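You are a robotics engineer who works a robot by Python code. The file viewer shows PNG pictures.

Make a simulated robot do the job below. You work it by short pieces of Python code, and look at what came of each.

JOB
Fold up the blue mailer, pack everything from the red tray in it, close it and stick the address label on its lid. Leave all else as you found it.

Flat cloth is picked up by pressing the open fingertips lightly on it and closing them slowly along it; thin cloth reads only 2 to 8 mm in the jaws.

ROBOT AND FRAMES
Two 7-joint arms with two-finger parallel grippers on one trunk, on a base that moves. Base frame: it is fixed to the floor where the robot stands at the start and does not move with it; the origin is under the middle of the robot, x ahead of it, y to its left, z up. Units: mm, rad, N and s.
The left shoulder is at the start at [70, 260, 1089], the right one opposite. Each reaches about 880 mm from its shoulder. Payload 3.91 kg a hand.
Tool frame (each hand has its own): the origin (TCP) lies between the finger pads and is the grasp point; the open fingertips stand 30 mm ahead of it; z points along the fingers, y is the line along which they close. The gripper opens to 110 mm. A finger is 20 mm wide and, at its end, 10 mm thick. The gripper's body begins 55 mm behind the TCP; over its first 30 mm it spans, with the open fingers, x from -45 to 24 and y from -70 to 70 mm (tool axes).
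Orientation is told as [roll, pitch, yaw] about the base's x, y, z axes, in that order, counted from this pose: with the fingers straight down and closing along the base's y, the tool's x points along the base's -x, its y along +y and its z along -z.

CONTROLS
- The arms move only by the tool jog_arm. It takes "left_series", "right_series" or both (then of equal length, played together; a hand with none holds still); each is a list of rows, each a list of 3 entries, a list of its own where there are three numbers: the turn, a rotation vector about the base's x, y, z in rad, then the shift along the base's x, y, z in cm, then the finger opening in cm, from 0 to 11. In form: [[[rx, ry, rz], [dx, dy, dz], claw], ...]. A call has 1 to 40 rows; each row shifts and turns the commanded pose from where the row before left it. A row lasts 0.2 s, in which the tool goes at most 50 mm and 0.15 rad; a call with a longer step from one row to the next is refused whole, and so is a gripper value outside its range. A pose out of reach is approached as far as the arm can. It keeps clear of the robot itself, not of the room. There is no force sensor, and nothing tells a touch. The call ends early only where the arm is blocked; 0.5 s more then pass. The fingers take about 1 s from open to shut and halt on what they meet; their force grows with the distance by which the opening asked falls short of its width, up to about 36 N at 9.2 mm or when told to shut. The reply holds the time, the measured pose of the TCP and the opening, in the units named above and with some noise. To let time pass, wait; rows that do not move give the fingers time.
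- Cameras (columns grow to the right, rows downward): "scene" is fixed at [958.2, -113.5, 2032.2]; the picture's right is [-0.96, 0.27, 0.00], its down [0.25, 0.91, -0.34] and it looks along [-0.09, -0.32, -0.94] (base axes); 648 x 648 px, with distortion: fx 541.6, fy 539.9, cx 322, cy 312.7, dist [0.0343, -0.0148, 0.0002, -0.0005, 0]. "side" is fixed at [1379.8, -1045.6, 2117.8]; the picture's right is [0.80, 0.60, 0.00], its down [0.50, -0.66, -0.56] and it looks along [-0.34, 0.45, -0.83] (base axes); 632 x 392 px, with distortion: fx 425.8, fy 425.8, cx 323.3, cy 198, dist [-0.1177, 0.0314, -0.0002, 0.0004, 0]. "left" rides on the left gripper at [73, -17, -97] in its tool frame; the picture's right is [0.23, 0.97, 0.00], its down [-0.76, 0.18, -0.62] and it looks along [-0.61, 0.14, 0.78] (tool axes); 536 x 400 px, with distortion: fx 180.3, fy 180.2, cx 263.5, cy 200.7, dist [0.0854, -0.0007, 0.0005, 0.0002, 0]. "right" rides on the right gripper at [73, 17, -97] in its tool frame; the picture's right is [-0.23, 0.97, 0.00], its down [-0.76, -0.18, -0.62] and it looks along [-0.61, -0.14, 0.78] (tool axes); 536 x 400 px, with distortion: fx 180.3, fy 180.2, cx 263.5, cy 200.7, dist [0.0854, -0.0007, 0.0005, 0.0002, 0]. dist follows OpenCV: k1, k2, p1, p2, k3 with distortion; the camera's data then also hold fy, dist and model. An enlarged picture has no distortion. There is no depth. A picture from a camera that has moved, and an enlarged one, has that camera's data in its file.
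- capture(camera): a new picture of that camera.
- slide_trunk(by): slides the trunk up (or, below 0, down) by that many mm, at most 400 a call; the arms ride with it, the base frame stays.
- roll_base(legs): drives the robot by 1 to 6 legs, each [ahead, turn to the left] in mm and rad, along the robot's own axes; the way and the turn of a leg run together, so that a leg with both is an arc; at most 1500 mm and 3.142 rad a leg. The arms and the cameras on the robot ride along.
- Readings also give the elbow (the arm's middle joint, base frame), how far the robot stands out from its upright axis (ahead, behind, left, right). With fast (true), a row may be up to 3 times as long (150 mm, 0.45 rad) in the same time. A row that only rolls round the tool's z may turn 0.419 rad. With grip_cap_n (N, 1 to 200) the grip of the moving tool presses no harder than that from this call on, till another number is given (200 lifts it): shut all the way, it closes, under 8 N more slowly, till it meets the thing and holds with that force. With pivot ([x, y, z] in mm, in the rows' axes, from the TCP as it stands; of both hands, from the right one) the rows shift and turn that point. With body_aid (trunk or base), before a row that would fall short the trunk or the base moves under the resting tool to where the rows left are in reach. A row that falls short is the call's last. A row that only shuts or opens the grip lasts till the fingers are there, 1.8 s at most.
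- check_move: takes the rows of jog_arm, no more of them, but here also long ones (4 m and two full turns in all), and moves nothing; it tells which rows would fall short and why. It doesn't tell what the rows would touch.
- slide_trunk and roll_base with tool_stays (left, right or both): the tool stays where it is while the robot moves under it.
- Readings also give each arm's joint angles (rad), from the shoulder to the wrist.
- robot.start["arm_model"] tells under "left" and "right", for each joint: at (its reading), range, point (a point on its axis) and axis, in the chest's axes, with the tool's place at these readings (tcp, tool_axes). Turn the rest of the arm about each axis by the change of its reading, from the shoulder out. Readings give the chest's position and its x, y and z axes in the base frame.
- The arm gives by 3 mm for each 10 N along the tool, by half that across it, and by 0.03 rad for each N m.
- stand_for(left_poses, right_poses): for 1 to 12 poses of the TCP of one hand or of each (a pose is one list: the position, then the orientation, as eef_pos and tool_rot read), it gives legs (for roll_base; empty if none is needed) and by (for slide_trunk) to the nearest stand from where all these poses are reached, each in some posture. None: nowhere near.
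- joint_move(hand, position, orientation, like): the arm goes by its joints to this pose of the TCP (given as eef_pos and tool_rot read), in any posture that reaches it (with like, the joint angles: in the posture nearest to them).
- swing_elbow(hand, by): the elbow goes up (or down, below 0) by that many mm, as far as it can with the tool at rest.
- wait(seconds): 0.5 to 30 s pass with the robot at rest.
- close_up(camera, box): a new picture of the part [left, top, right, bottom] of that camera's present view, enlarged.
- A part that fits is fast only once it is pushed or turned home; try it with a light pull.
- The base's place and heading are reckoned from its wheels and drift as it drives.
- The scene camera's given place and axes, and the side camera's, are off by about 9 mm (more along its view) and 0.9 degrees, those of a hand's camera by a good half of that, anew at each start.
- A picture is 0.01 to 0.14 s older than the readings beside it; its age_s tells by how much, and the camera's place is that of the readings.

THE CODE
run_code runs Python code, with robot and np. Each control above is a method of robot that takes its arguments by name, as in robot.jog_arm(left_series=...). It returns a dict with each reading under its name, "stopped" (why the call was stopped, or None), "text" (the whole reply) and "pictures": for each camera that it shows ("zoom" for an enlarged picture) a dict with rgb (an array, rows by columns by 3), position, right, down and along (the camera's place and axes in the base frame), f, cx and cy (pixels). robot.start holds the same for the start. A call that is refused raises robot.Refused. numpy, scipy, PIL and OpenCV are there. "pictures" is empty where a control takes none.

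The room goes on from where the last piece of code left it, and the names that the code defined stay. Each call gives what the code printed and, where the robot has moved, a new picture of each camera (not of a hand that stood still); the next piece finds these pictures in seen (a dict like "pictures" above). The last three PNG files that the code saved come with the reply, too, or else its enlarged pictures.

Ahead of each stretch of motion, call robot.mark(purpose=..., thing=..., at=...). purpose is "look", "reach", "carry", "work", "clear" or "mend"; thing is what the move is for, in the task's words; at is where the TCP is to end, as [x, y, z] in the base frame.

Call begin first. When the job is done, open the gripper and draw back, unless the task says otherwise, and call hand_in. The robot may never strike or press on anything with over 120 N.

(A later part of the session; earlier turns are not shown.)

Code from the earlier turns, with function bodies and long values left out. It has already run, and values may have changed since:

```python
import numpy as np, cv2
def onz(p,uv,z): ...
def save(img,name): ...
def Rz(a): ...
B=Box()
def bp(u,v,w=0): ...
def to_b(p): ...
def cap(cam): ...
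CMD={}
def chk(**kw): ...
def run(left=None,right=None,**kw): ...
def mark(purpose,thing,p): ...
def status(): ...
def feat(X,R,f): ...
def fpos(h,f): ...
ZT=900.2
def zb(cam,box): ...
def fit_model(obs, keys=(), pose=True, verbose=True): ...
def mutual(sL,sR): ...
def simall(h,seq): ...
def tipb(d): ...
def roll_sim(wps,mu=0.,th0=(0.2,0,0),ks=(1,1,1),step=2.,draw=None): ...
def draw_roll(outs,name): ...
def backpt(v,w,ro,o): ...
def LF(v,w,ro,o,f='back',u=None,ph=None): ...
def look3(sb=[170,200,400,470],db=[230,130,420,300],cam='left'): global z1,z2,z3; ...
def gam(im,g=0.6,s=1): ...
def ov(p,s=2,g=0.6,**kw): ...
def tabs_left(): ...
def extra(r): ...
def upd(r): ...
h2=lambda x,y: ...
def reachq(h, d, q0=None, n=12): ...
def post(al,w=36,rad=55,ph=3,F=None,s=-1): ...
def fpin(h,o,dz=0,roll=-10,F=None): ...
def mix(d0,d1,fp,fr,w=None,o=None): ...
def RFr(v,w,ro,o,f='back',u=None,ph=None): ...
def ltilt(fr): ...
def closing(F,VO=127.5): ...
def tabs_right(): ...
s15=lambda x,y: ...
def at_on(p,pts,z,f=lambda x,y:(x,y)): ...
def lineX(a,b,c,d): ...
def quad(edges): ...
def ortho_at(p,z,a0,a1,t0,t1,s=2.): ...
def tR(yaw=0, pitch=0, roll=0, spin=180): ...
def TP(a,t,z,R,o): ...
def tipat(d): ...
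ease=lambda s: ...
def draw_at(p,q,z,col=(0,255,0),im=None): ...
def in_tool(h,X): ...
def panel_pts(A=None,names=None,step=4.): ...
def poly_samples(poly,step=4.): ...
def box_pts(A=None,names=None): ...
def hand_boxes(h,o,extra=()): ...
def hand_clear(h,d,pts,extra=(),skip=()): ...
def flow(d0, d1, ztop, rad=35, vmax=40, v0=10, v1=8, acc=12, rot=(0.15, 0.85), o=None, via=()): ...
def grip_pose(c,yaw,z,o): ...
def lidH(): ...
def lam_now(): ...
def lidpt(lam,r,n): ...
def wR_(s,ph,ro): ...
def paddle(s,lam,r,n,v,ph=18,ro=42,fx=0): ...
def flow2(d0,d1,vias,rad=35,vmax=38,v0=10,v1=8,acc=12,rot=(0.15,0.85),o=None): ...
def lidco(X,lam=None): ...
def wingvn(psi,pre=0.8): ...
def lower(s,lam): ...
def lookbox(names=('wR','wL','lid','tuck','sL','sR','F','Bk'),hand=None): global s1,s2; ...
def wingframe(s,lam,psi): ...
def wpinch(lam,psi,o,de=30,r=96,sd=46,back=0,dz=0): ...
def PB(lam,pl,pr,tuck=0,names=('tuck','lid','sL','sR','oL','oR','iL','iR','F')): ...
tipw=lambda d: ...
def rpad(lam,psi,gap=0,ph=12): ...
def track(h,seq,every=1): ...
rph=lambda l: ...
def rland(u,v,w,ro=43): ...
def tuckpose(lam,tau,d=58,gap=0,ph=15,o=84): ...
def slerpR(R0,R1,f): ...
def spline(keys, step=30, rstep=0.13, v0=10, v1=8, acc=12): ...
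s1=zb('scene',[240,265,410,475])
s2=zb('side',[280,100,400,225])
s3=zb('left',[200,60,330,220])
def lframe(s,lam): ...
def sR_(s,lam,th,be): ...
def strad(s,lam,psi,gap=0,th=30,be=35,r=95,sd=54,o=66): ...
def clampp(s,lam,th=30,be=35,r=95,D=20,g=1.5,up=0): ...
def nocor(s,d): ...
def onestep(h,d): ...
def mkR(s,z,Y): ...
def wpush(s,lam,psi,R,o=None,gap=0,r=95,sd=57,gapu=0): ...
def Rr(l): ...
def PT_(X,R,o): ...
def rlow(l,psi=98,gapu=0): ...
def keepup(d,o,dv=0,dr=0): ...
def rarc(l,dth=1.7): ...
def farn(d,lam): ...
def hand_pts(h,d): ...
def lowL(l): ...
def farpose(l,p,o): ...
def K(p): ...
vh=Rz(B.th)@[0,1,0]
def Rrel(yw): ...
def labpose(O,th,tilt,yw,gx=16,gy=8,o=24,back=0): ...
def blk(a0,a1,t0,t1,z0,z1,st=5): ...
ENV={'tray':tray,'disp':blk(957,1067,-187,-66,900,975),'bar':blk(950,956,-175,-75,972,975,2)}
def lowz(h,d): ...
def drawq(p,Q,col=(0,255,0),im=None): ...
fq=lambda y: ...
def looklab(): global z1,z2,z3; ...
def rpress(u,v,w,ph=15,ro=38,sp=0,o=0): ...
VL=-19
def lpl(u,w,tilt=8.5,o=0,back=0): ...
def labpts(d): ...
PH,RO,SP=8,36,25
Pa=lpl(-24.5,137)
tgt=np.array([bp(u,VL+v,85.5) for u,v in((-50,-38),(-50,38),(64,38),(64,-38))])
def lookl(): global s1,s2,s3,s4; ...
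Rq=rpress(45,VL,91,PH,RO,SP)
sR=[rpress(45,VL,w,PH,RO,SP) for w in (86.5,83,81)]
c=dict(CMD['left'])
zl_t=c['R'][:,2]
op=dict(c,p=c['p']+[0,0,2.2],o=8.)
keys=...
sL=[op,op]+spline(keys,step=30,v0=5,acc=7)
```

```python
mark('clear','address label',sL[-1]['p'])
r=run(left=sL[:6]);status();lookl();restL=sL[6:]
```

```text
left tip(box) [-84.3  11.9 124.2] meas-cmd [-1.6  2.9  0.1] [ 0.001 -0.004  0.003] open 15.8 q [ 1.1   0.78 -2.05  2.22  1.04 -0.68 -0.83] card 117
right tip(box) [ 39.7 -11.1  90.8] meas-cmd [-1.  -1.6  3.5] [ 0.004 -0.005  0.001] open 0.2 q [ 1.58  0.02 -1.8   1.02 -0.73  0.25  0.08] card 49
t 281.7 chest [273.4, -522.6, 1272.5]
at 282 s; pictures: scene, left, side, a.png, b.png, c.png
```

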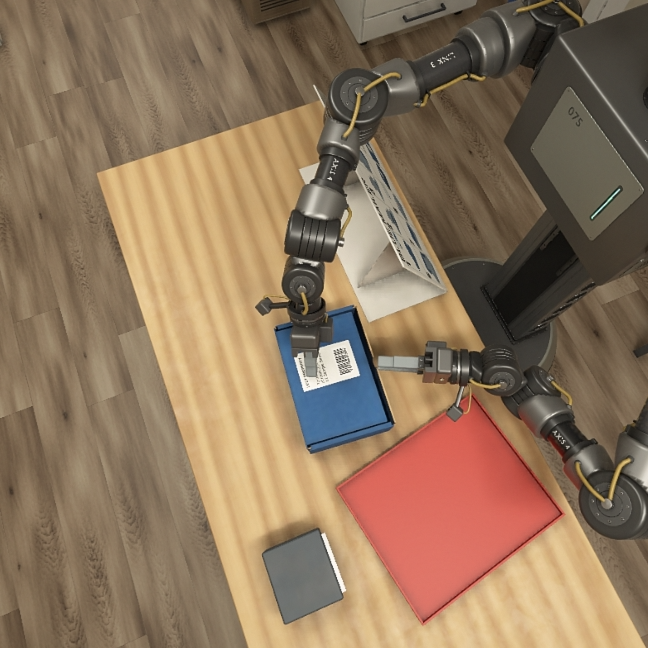

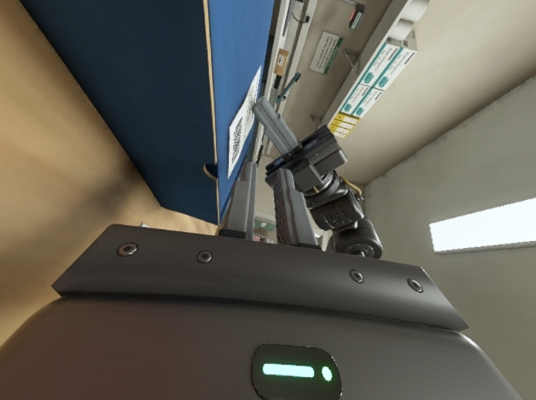

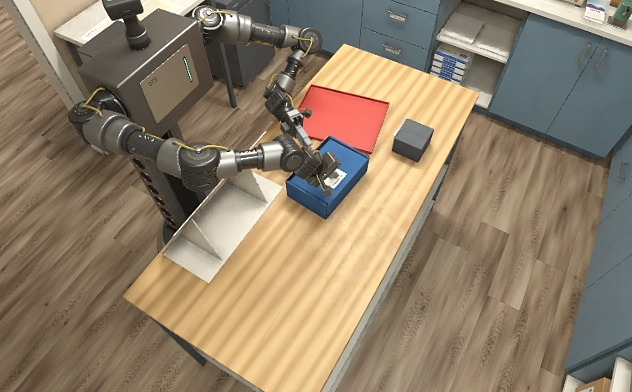

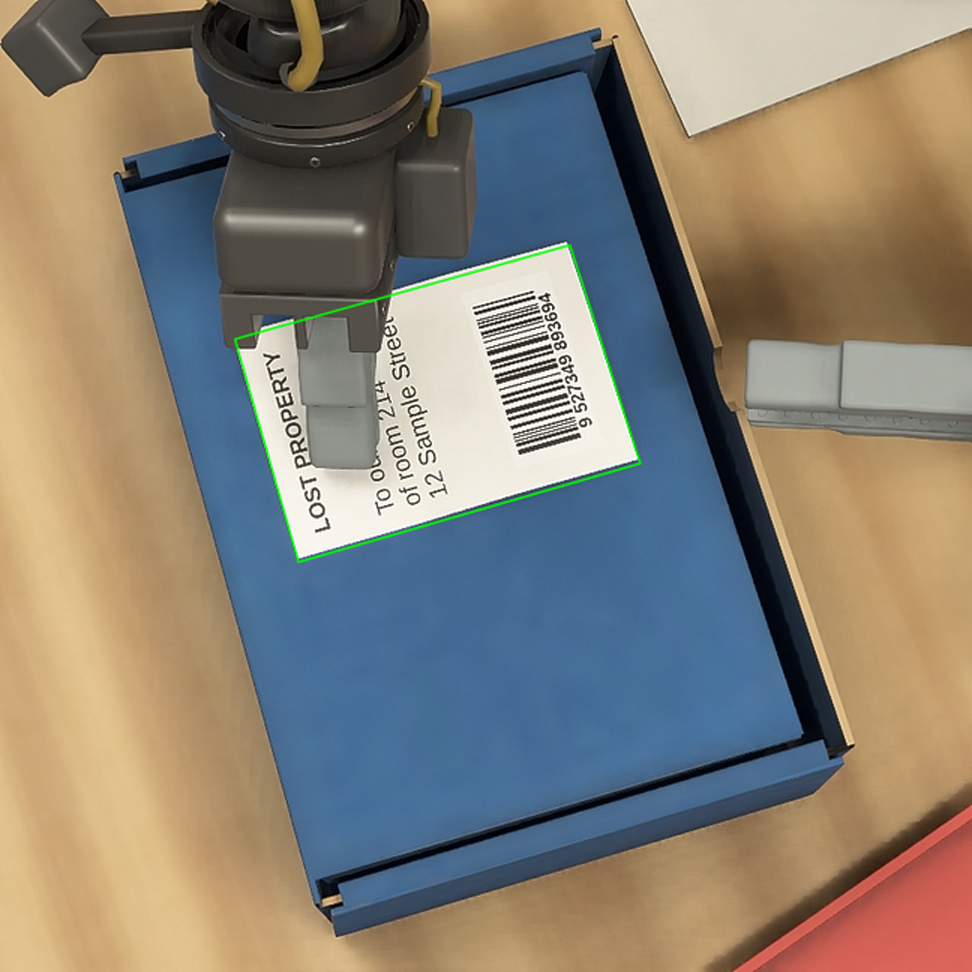

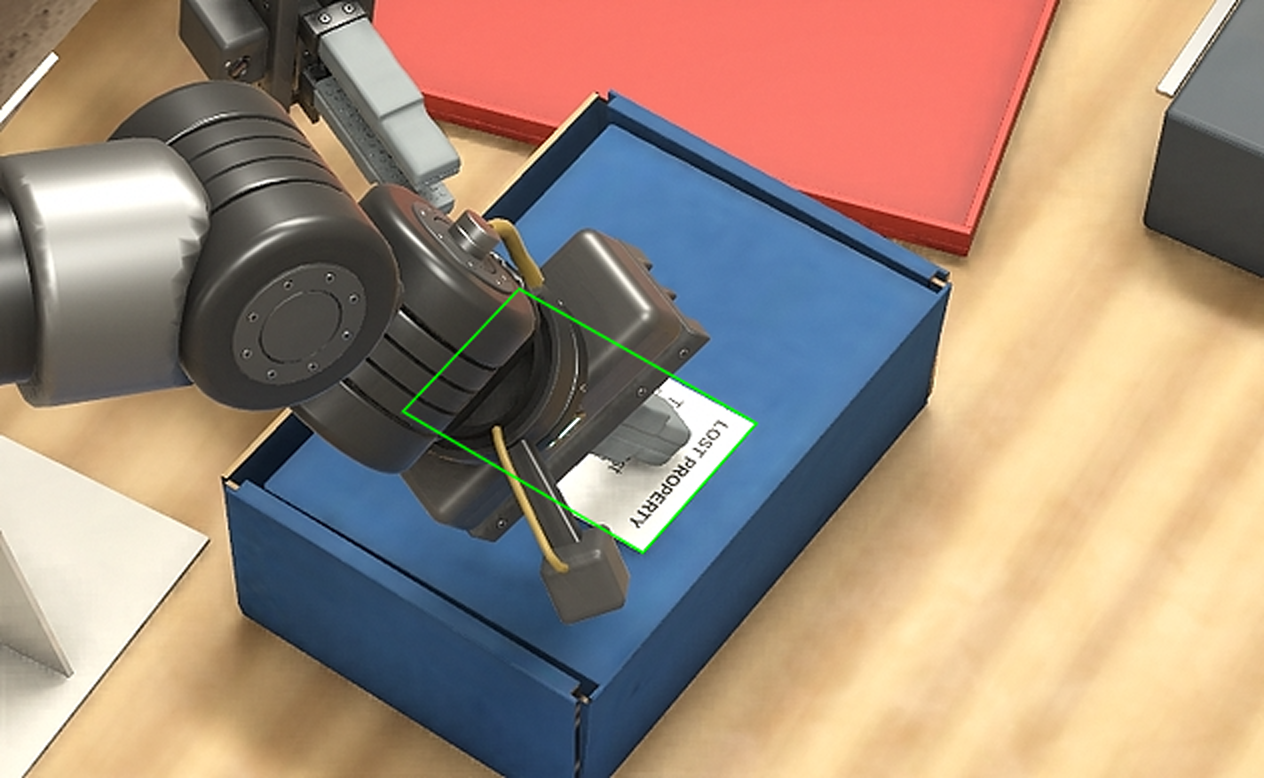

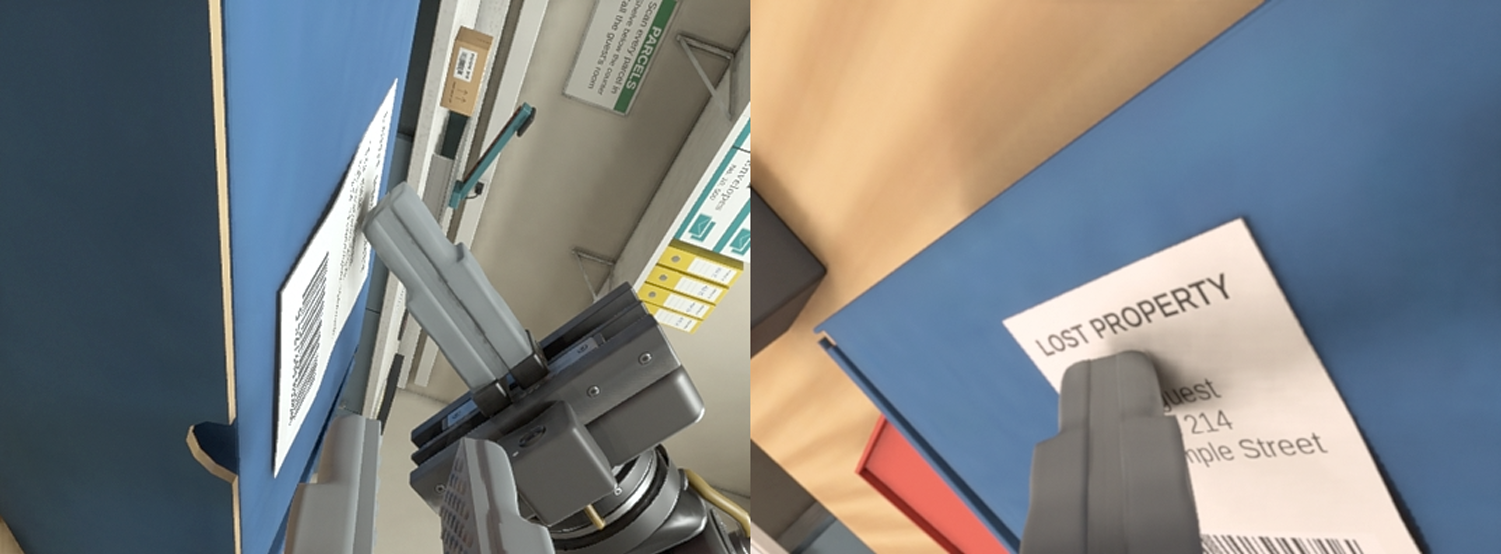

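```python
wp_=lambda u,pre=2.3: 84.7-(45-u)*0.031-0.8-pre
sR=[rpress(u,VL,wp_(u),PH,RO,SP) for u in (44.5,43,40,36,32,29)]
print(len(restL),mutual(restL,sR))
mark('work','address label',rpress(-42,VL,wp_(-42),PH,RO,SP)['p'])
r=run(left=restL,right=sR);status();lookl();print('right corner',to_b(fpos('right',Rq['f'])).round(1))
```

```text
6 [92, 107, 127, 141, 150, 156]
left tip(box) [-94.8 113.  202.3] meas-cmd [0.  3.  2.2] [-0.006 -0.001  0.002] open 69.6 q [ 1.51  1.23 -2.1   2.24  0.44 -0.28 -0.3 ] card 219
right tip(box) [ 26.9 -11.7  91.2] meas-cmd [ 2.  -2.   3.8] [ 0.004 -0.008 -0.003] open 0.2 q [ 1.58  0.04 -1.78  1.11 -0.74  0.18  0.11] card 47
t 283.7 chest [273.1, -523.7, 1269.2]
right corner [ 31.2 -21.   85. ]
at 284 s; pictures: scene, right, left, side, a.png, b.png, c.png
```

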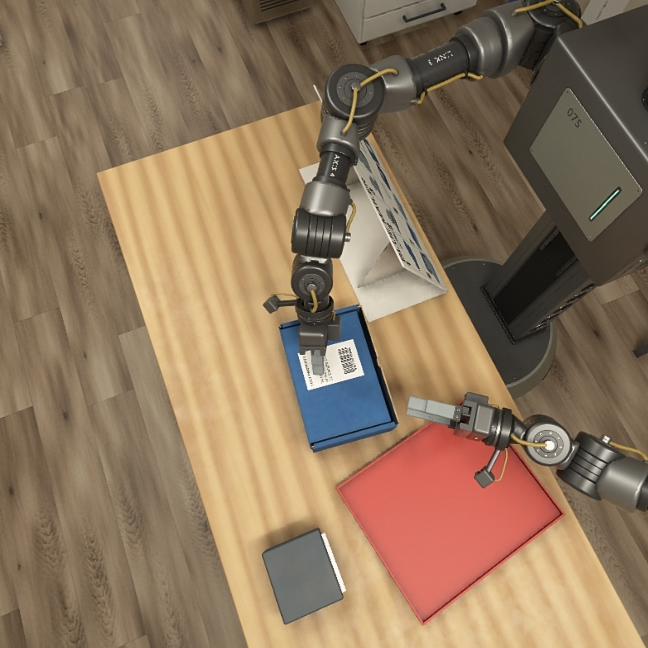

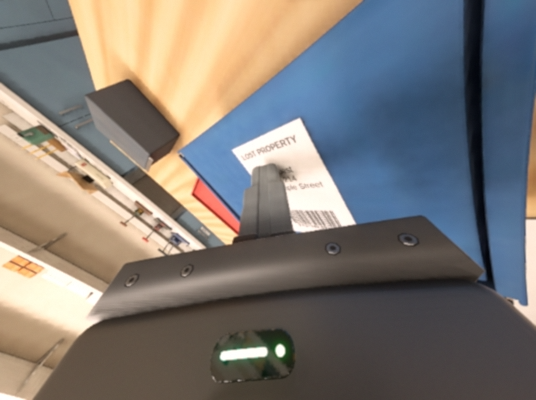

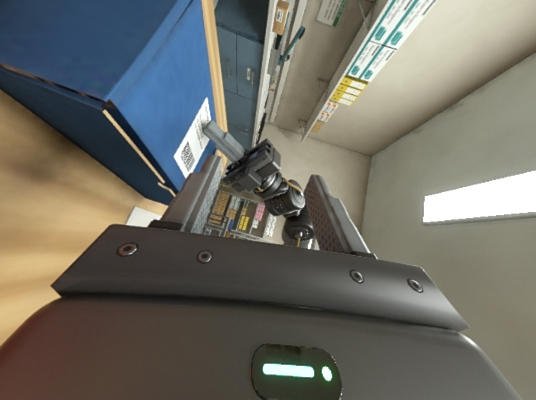

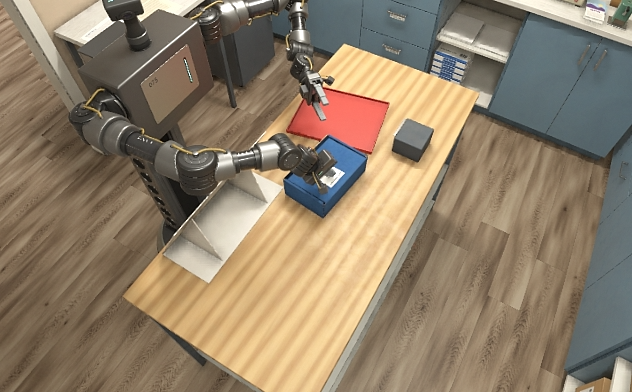

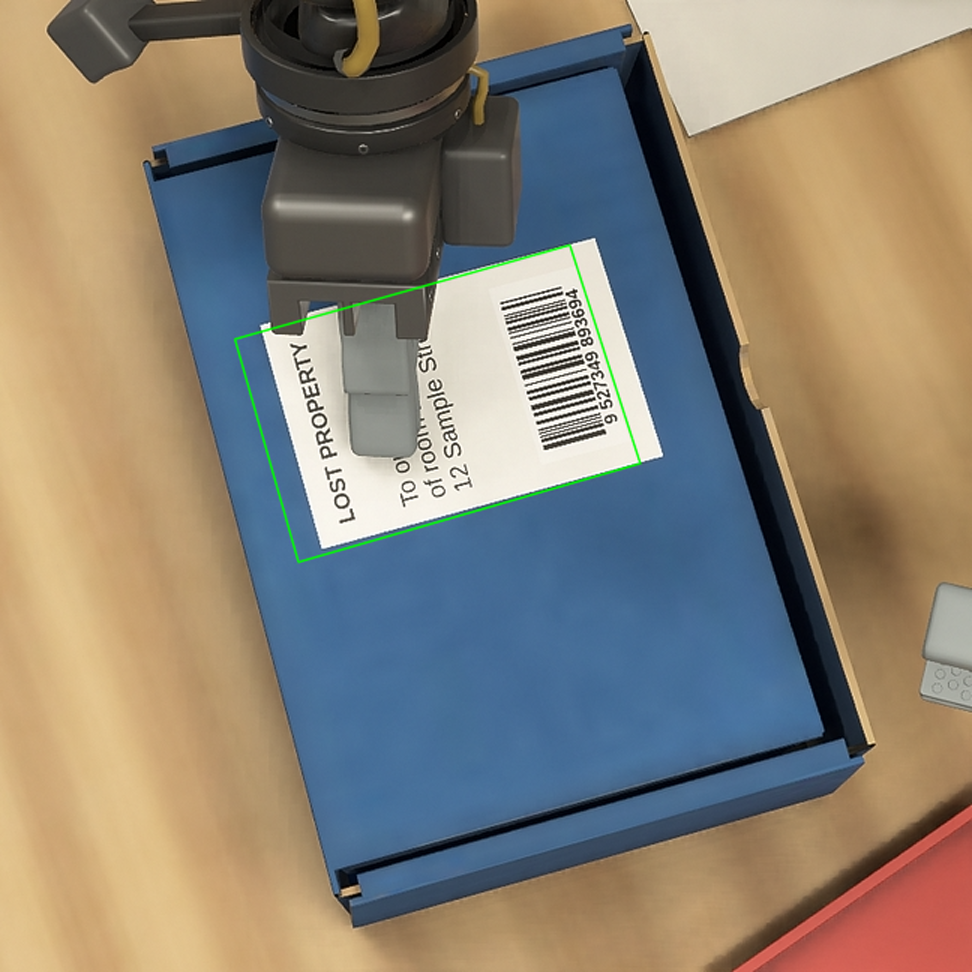

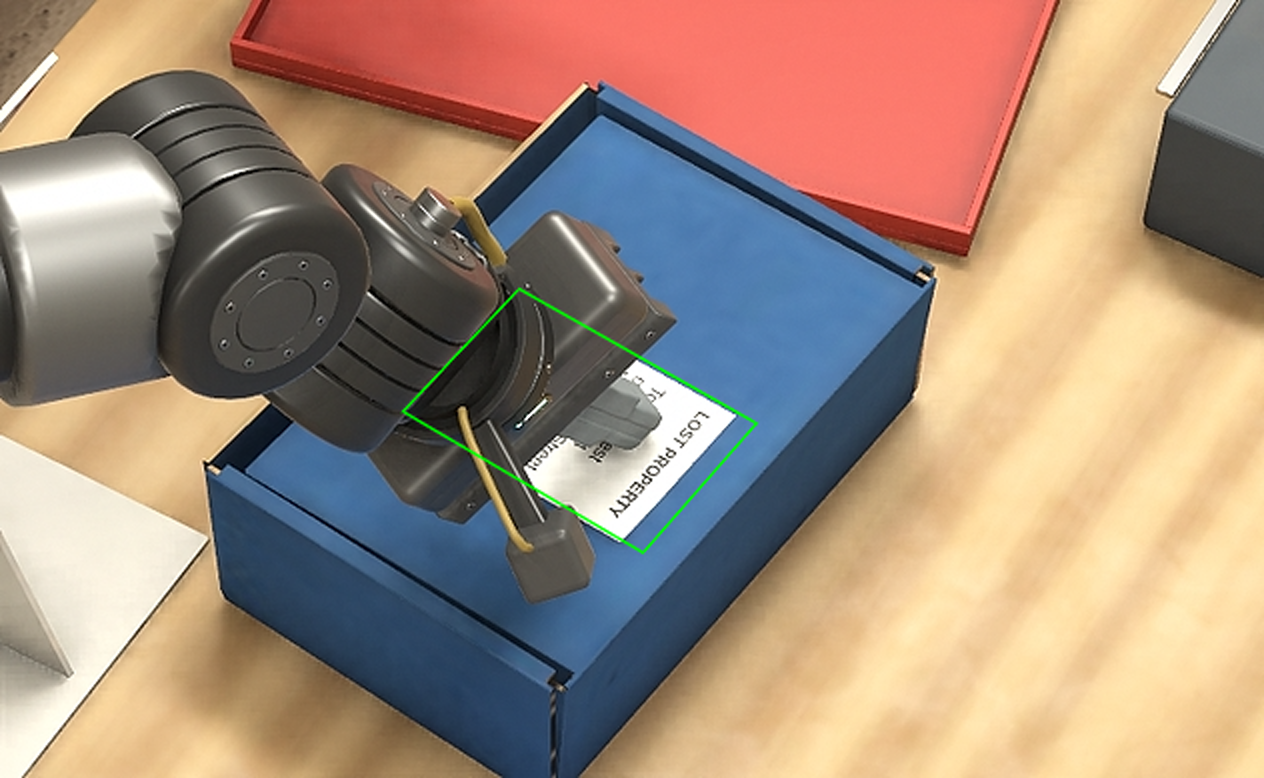

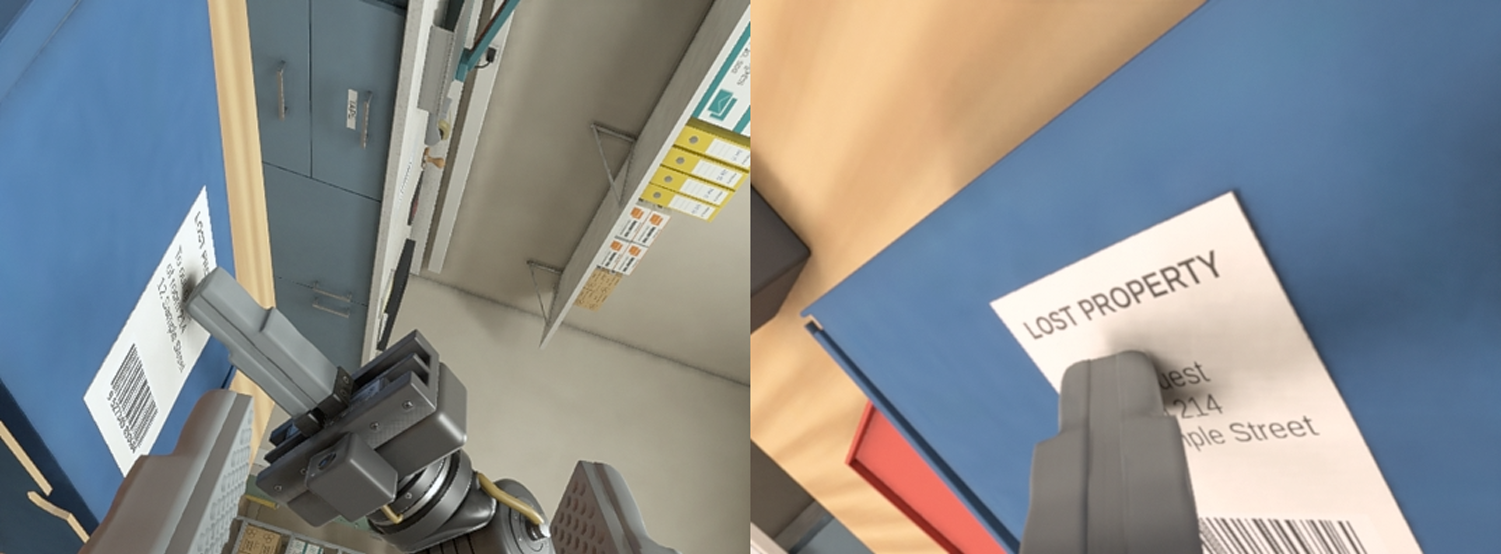

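```python
obs=[(s1,'oL',82.6,126,0,s15(356,927)),(s1,'oL',-82.6,126,0,s15(834,792)),(s1,'oR',82.6,-208.5,0,s15(153,147)),(s1,'oR',-82.6,-208.5,0,s15(629,25)),(s1,'oL',-82.6,208.5,0,s15(864,758)),(s2,'oR',-82.6,-126,0,h2(223,597)),(s2,'Bk',81,122.5,0,h2(912,400))]
fit_model(obs,[]);vh=Rz(B.th)@[0,1,0];uh=Rz(B.th)@[1,0,0]
print('label corners',[to_b(X).round(1) for X in onz(s1,[s15(595,238),s15(663,456),s15(321,548),s15(261,325)],ZT+84)])
cc_=to_b(fpos('right',Rq['f']));print('corner now',cc_.round(1))
cR0=dict(CMD['right']);uc=to_b(cR0['p']+cR0['R']@Rq['f']);print('cmd',uc.round(1))
def dab(u,w): 
    R=cR0['R'];return dict(p=feat(bp(u,VL,w),R,Rq['f']),R=R,o=0.)
ws=lambda u:84.9-(40-u)*0.031
sR=[dab(uc[0]+0.5,ws(40)+1)];up=uc[0]
for u in (15,-9,-36):
    sR+=[dab(up+(u-up)*0.3,ws(u)+7),dab(u+1,ws(u)+6),dab(u,ws(u)+0.5),dab(u,ws(u)-3.6),dab(u,ws(u)-3.9),dab(u,ws(u)-3.9)]
    if u!=-36: sR+=[dab(u,ws(u)+2)]
    up=u
cc=simall('right',sR);print(len(sR),cc,min(mutual([],sR)));chk(right=sR);assert min(cc[0])>22
mark('work','address label',sR[-1]['p'])
r=run(right=sR);status();print('right corner',to_b(fpos('right',Rq['f'])).round(1))
tgt=np.array([bp(u,VL+v,84.5) for u,v in((-50,-38),(-50,38),(64,38),(64,-38))]);lookl()
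```

```text
box [ 818.1 -432.6  900.2] 1.55 {} res [0.5 1.3 0.7 0.2 0.6 0.5 1.6]
label corners [array([-50. , -58.3,  84. ]), array([-50.1,  17.5,  84. ]), array([63.8, 17. , 84. ]), array([ 63.5, -59. ,  84. ])]
corner now [ 39.8 -20.9  85. ]
cmd [ 37.5 -18.9  81.1]
21 ([49, 52, 51, 47, 44, 44, 44, 48, 51, 50, 46, 43, 43, 43, 47, 49, 33, 31, 31, 31, 31], 0, array([ 1.56,  0.12, -1.74,  1.46, -0.76, -0.04,  0.27])) 121
right 21 rows; sim (np.float64(0.0), 31, array([ 1.56,  0.12, -1.74,  1.46, -0.76, -0.04,  0.27])) | every row is in reach
left tip(box) [-88.5 111.1 202.1] meas-cmd [-0.4  2.6  2. ] [-0.006 -0.001  0.003] open 69.6 q [ 1.51  1.23 -2.1   2.24  0.44 -0.28 -0.3 ] card 219
right tip(box) [-41.2 -10.5  88.4] meas-cmd [-0.7 -0.9  3.5] [ 0.003 -0.001  0.001] open 0.2 q [ 1.57  0.12 -1.74  1.47 -0.76 -0.04  0.28] card 29
t 288.0 chest [272.3, -523.0, 1268.5]
right corner [-36.7 -19.8  82.2]
at 288 s; pictures: scene, right, side, a.png, b.png, c.png
```

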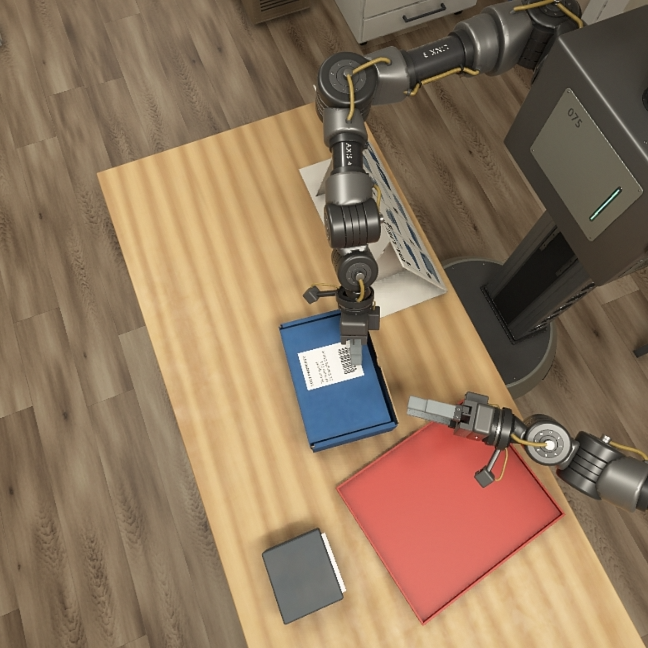

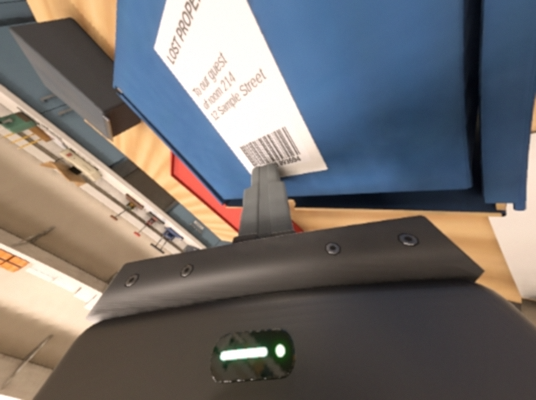

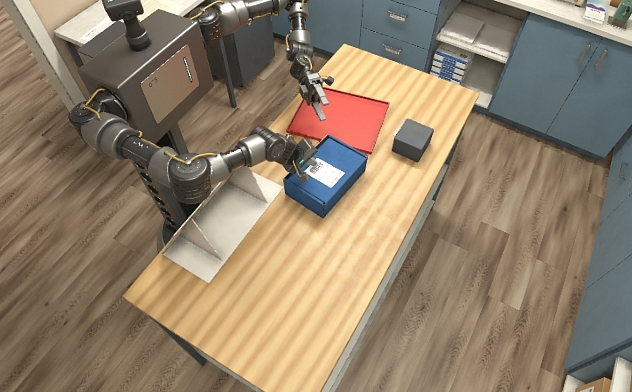

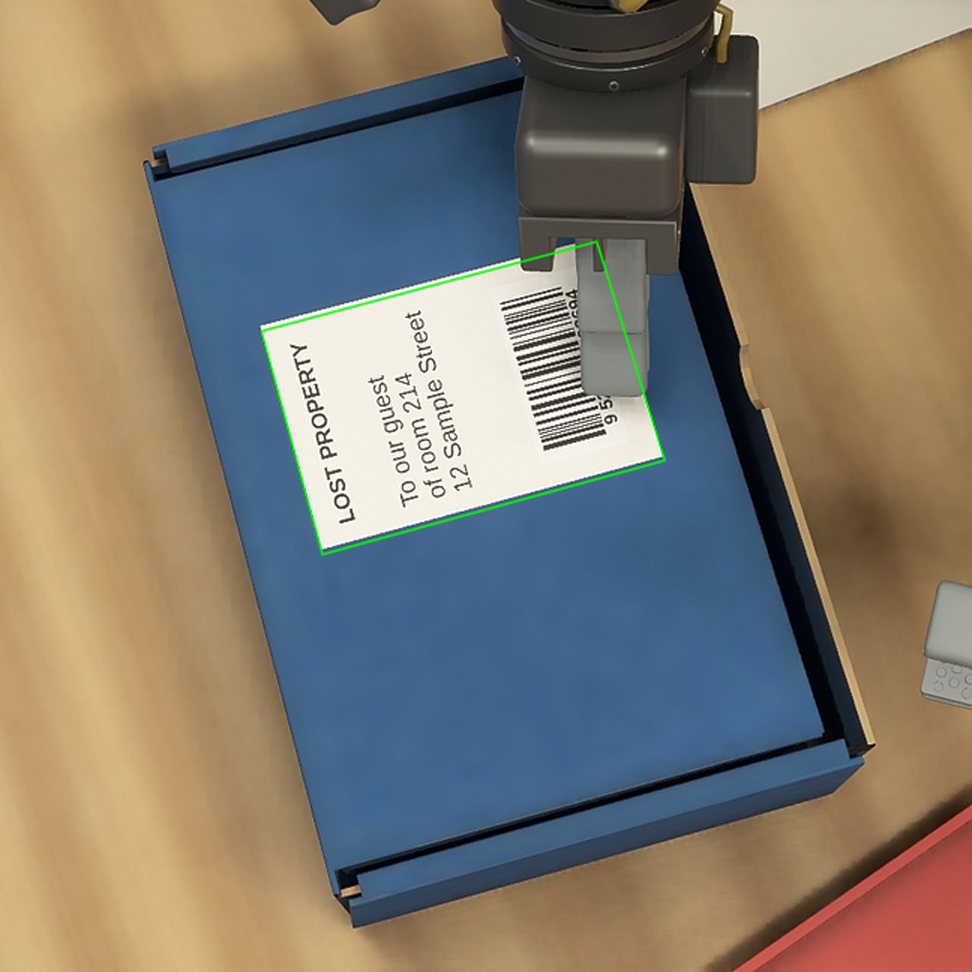

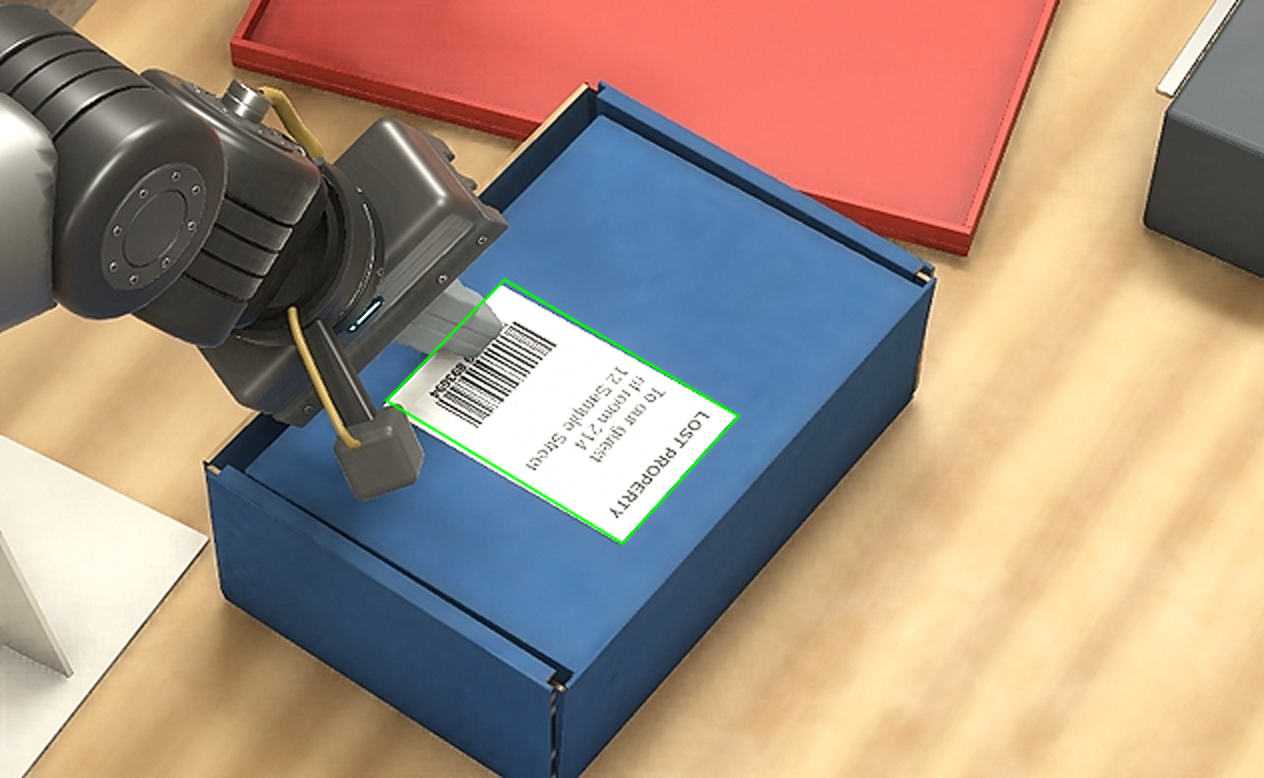

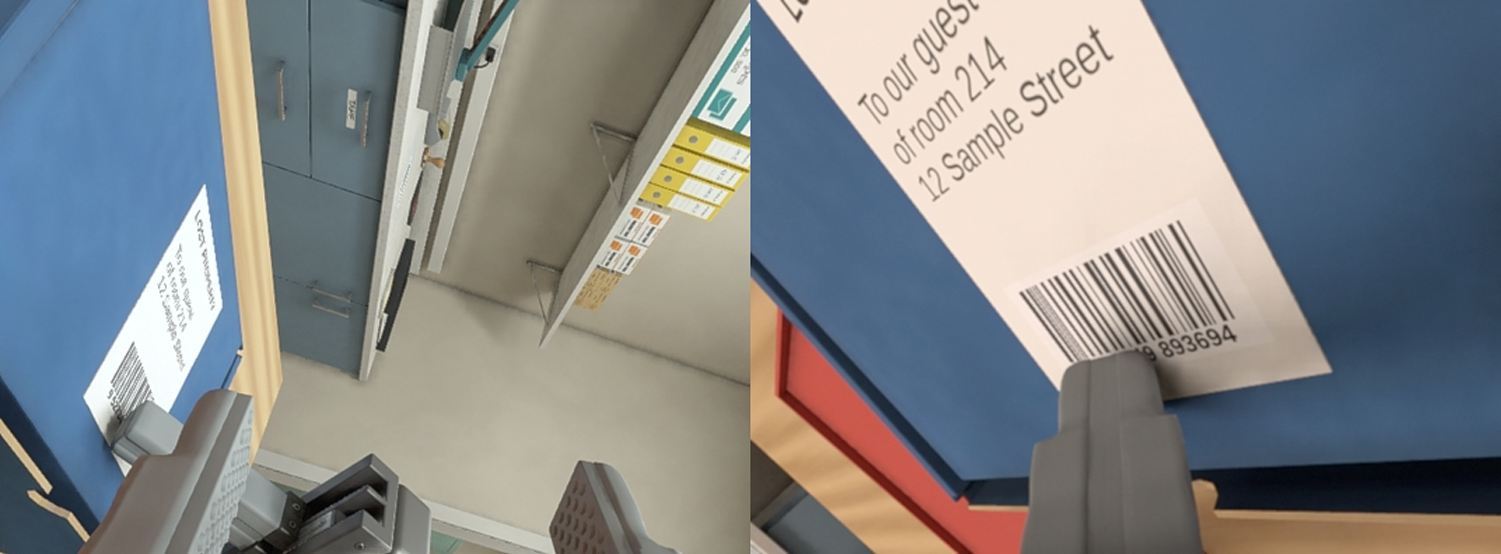

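```python
cR0=dict(CMD['right']);R=cR0['R']
keys=[cR0,dict(cR0,p=cR0['p']+[0,0,16]),PT_(bp(-22,-50,160),R,30),PT_(bp(5,-150,235),R,80)]
sR=spline(keys,step=32,v0=6,acc=9)
cc=simall('right',sR);print(len(sR),cc,[hand_clear('right',d,PB(91,89,89,82,names=('lid','sR','F')))[0] for d in sR]);chk(right=sR);assert min(cc[0])>25
mark('clear','blue mailer',sR[-1]['p'])
r=run(right=sR);status()
s1=zb('scene',[255,295,420,460]);s2=zb('side',[275,125,385,225]);s3=zb('left',[20,0,280,230]);s4=zb('right',[200,0,440,220])
save(cv2.resize(gam(s1['rgb'],.85),None,fx=1.5,fy=1.5,interpolation=cv2.INTER_CUBIC),'a.png')
save(cv2.resize(s2['rgb'],None,fx=2,fy=2,interpolation=cv2.INTER_CUBIC),'b.png')
h=min(s3['rgb'].shape[0],s4['rgb'].shape[0]);save(cv2.resize(np.hstack([gam(s3['rgb'],.7)[:h],gam(s4['rgb'],.8)[:h]]),None,fx=1.4,fy=1.4,interpolation=cv2.INTER_CUBIC),'c.png')
```

```text
10 ([32, 36, 46, 52, 50, 51, 55, 60, 64, 67], 0, array([ 1.83,  0.44, -1.65,  1.59, -0.94,  0.27,  0.24])) [4, 20, 37, 53, 70, 84, 98, 114, 127, 134]
right 10 rows; sim (np.float64(0.0), 32, array([ 1.83,  0.44, -1.65,  1.59, -0.94,  0.27,  0.24])) | every row is in reach
left tip(box) [-86.5 112.1 200. ] meas-cmd [ 1.6  3.6 -0.2] [-0.006 -0.001  0.004] open 69.6 q [ 1.51  1.23 -2.1   2.25  0.43 -0.29 -0.29] card 220
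right tip(box) [   2.7 -151.8  236.9] meas-cmd [-2.3 -1.9  2. ] [-0.001  0.001 -0.005] open 79.9 q [ 1.85  0.44 -1.67  1.6  -0.92  0.27  0.26] card 65
t 290.5 chest [272.4, -522.5, 1267.7]
at 290 s; pictures: scene, right, side, a.png, b.png, c.png
```

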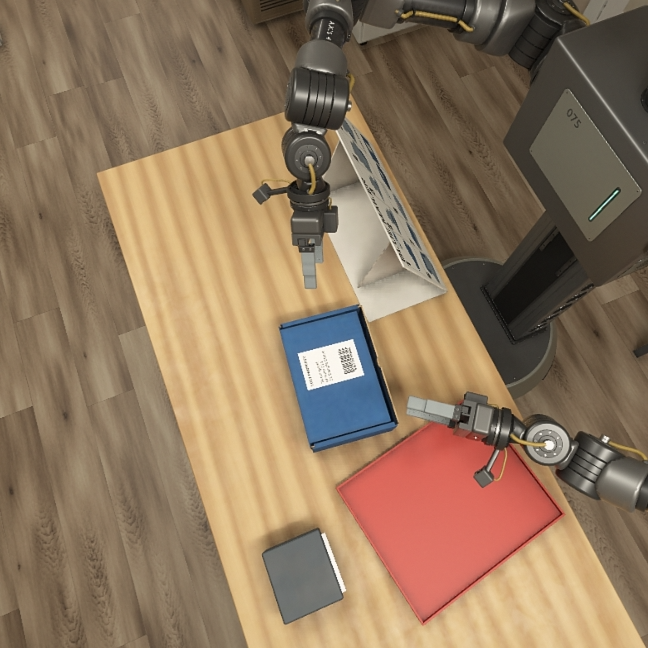

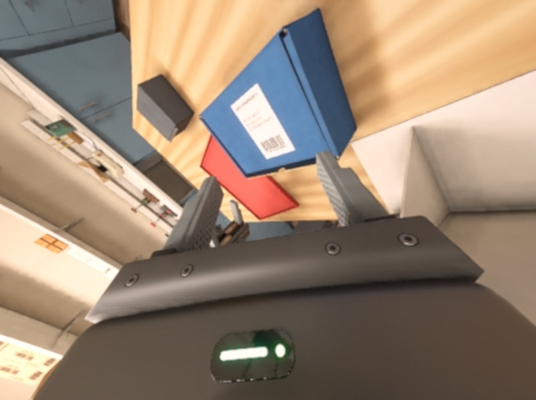

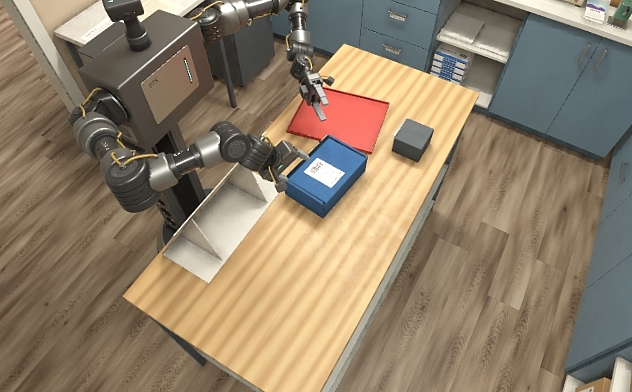

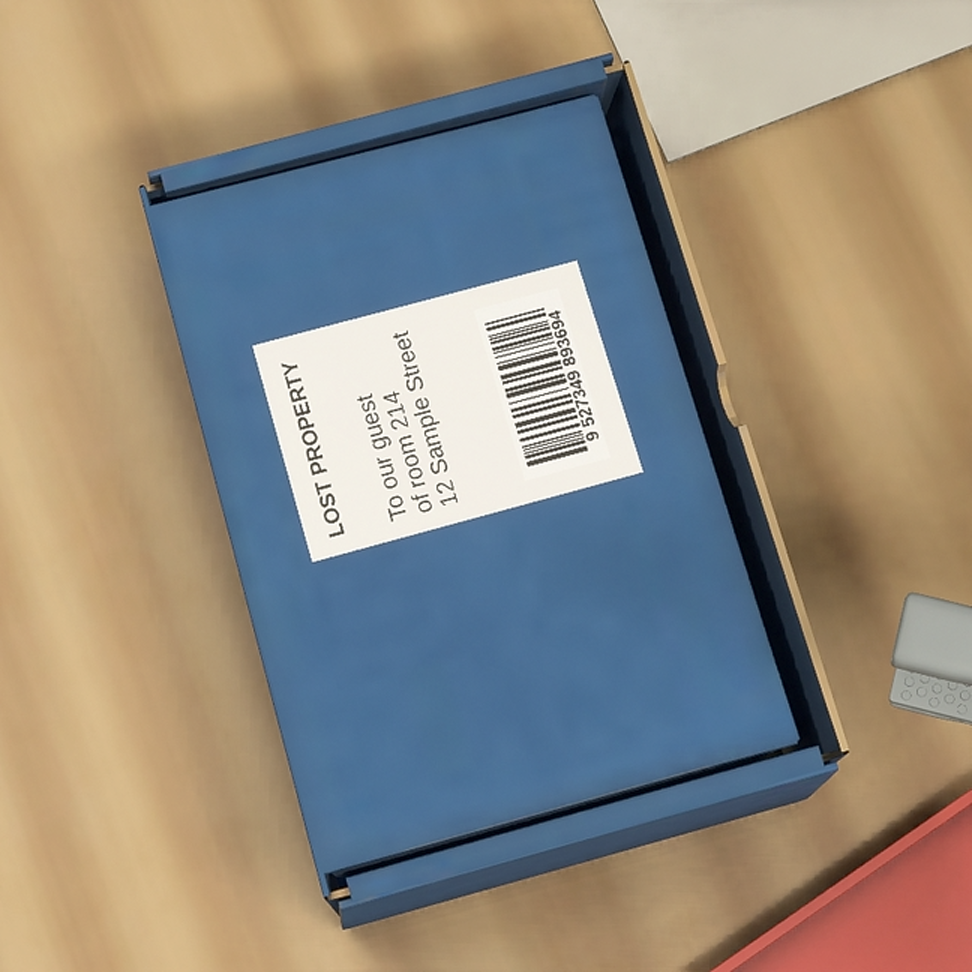

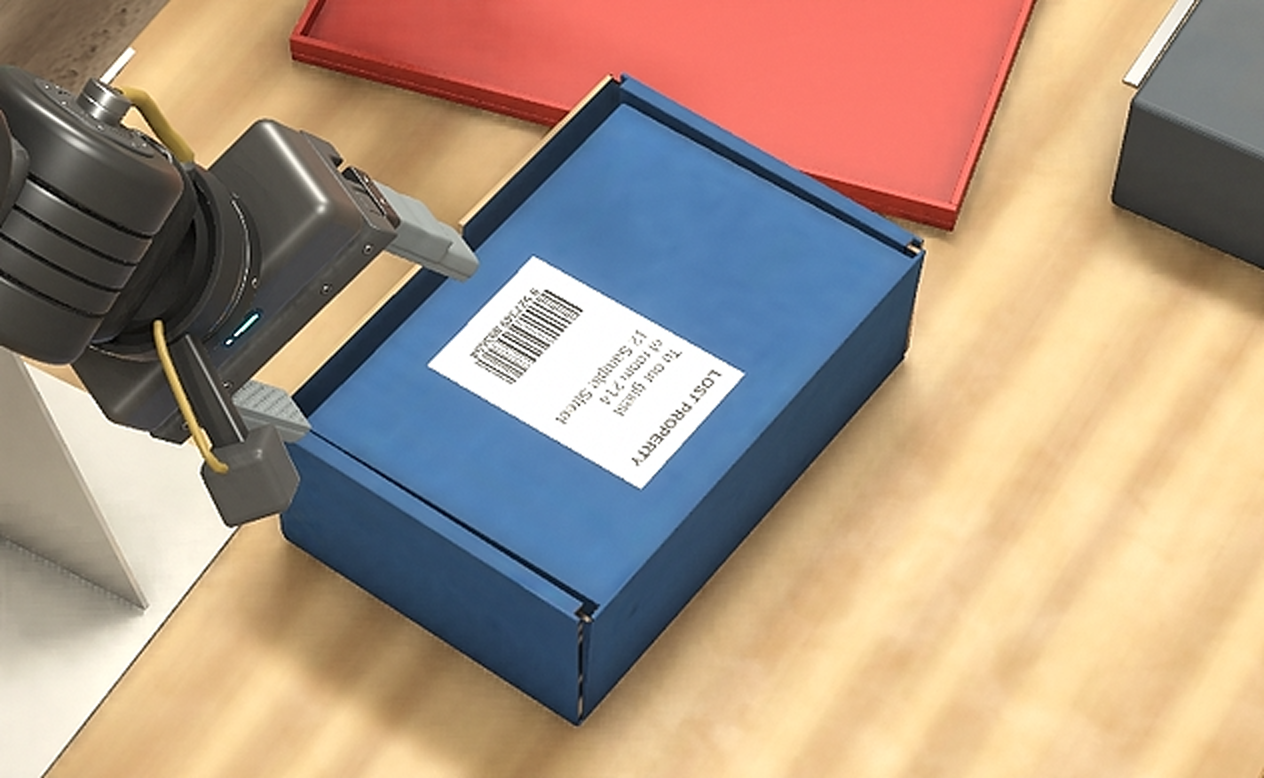

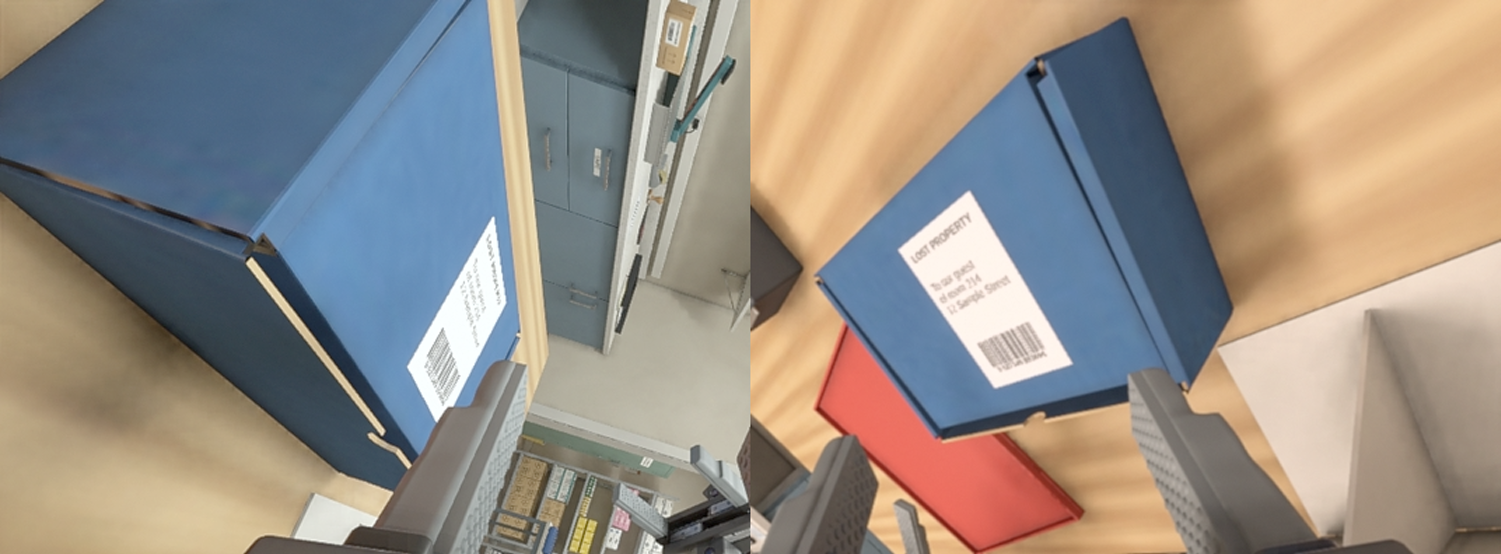

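```python
b0=zb('side',[275,125,385,225])
r=robot.wait(seconds=5);print(r['text'][:300])
b1=zb('side',[275,125,385,225]);now=cap('scene')
d=np.abs(cv2.GaussianBlur(b0['rgb'],(5,5),0).astype(int)-cv2.GaussianBlur(b1['rgb'],(5,5),0).astype(int)).max(2);print('changed px',(d>40).sum())
st=robot.start['pictures']['scene']['rgb']
save(cv2.resize(np.hstack([st,now['rgb']]),None,fx=1.2,fy=1.2,interpolation=cv2.INTER_CUBIC),'a.png')
save(cv2.resize((0.5*st+0.5*now['rgb']).astype(np.uint8)[90:648,80:600],None,fx=1.9,fy=1.9,interpolation=cv2.INTER_CUBIC),'b.png')
s3=zb('left',[60,60,230,230]);save(cv2.resize(gam(s3['rgb'],.7),None,fx=2,fy=2,interpolation=cv2.INTER_CUBIC),'c.png')
```

```text
time: 295.5
left_eef_pos: [755.4, -186.9, 1105.5]
left_tool_rot: [1.436, -0.057, -2.083]
left_opening: 69.6
left_joint angles: [1.51, 1.23, -2.105, 2.246, 0.433, -0.286, -0.293]
left_elbow: [397.5, 111.1, 1243.2]
right_eef_pos: [878.1, -478.5, 1160.9]
right_tool_rot: [-0.629, -0.119, 2.825]
right_op
changed px 910
at 295 s; pictures: scene, side, a.png, b.png, c.png
```

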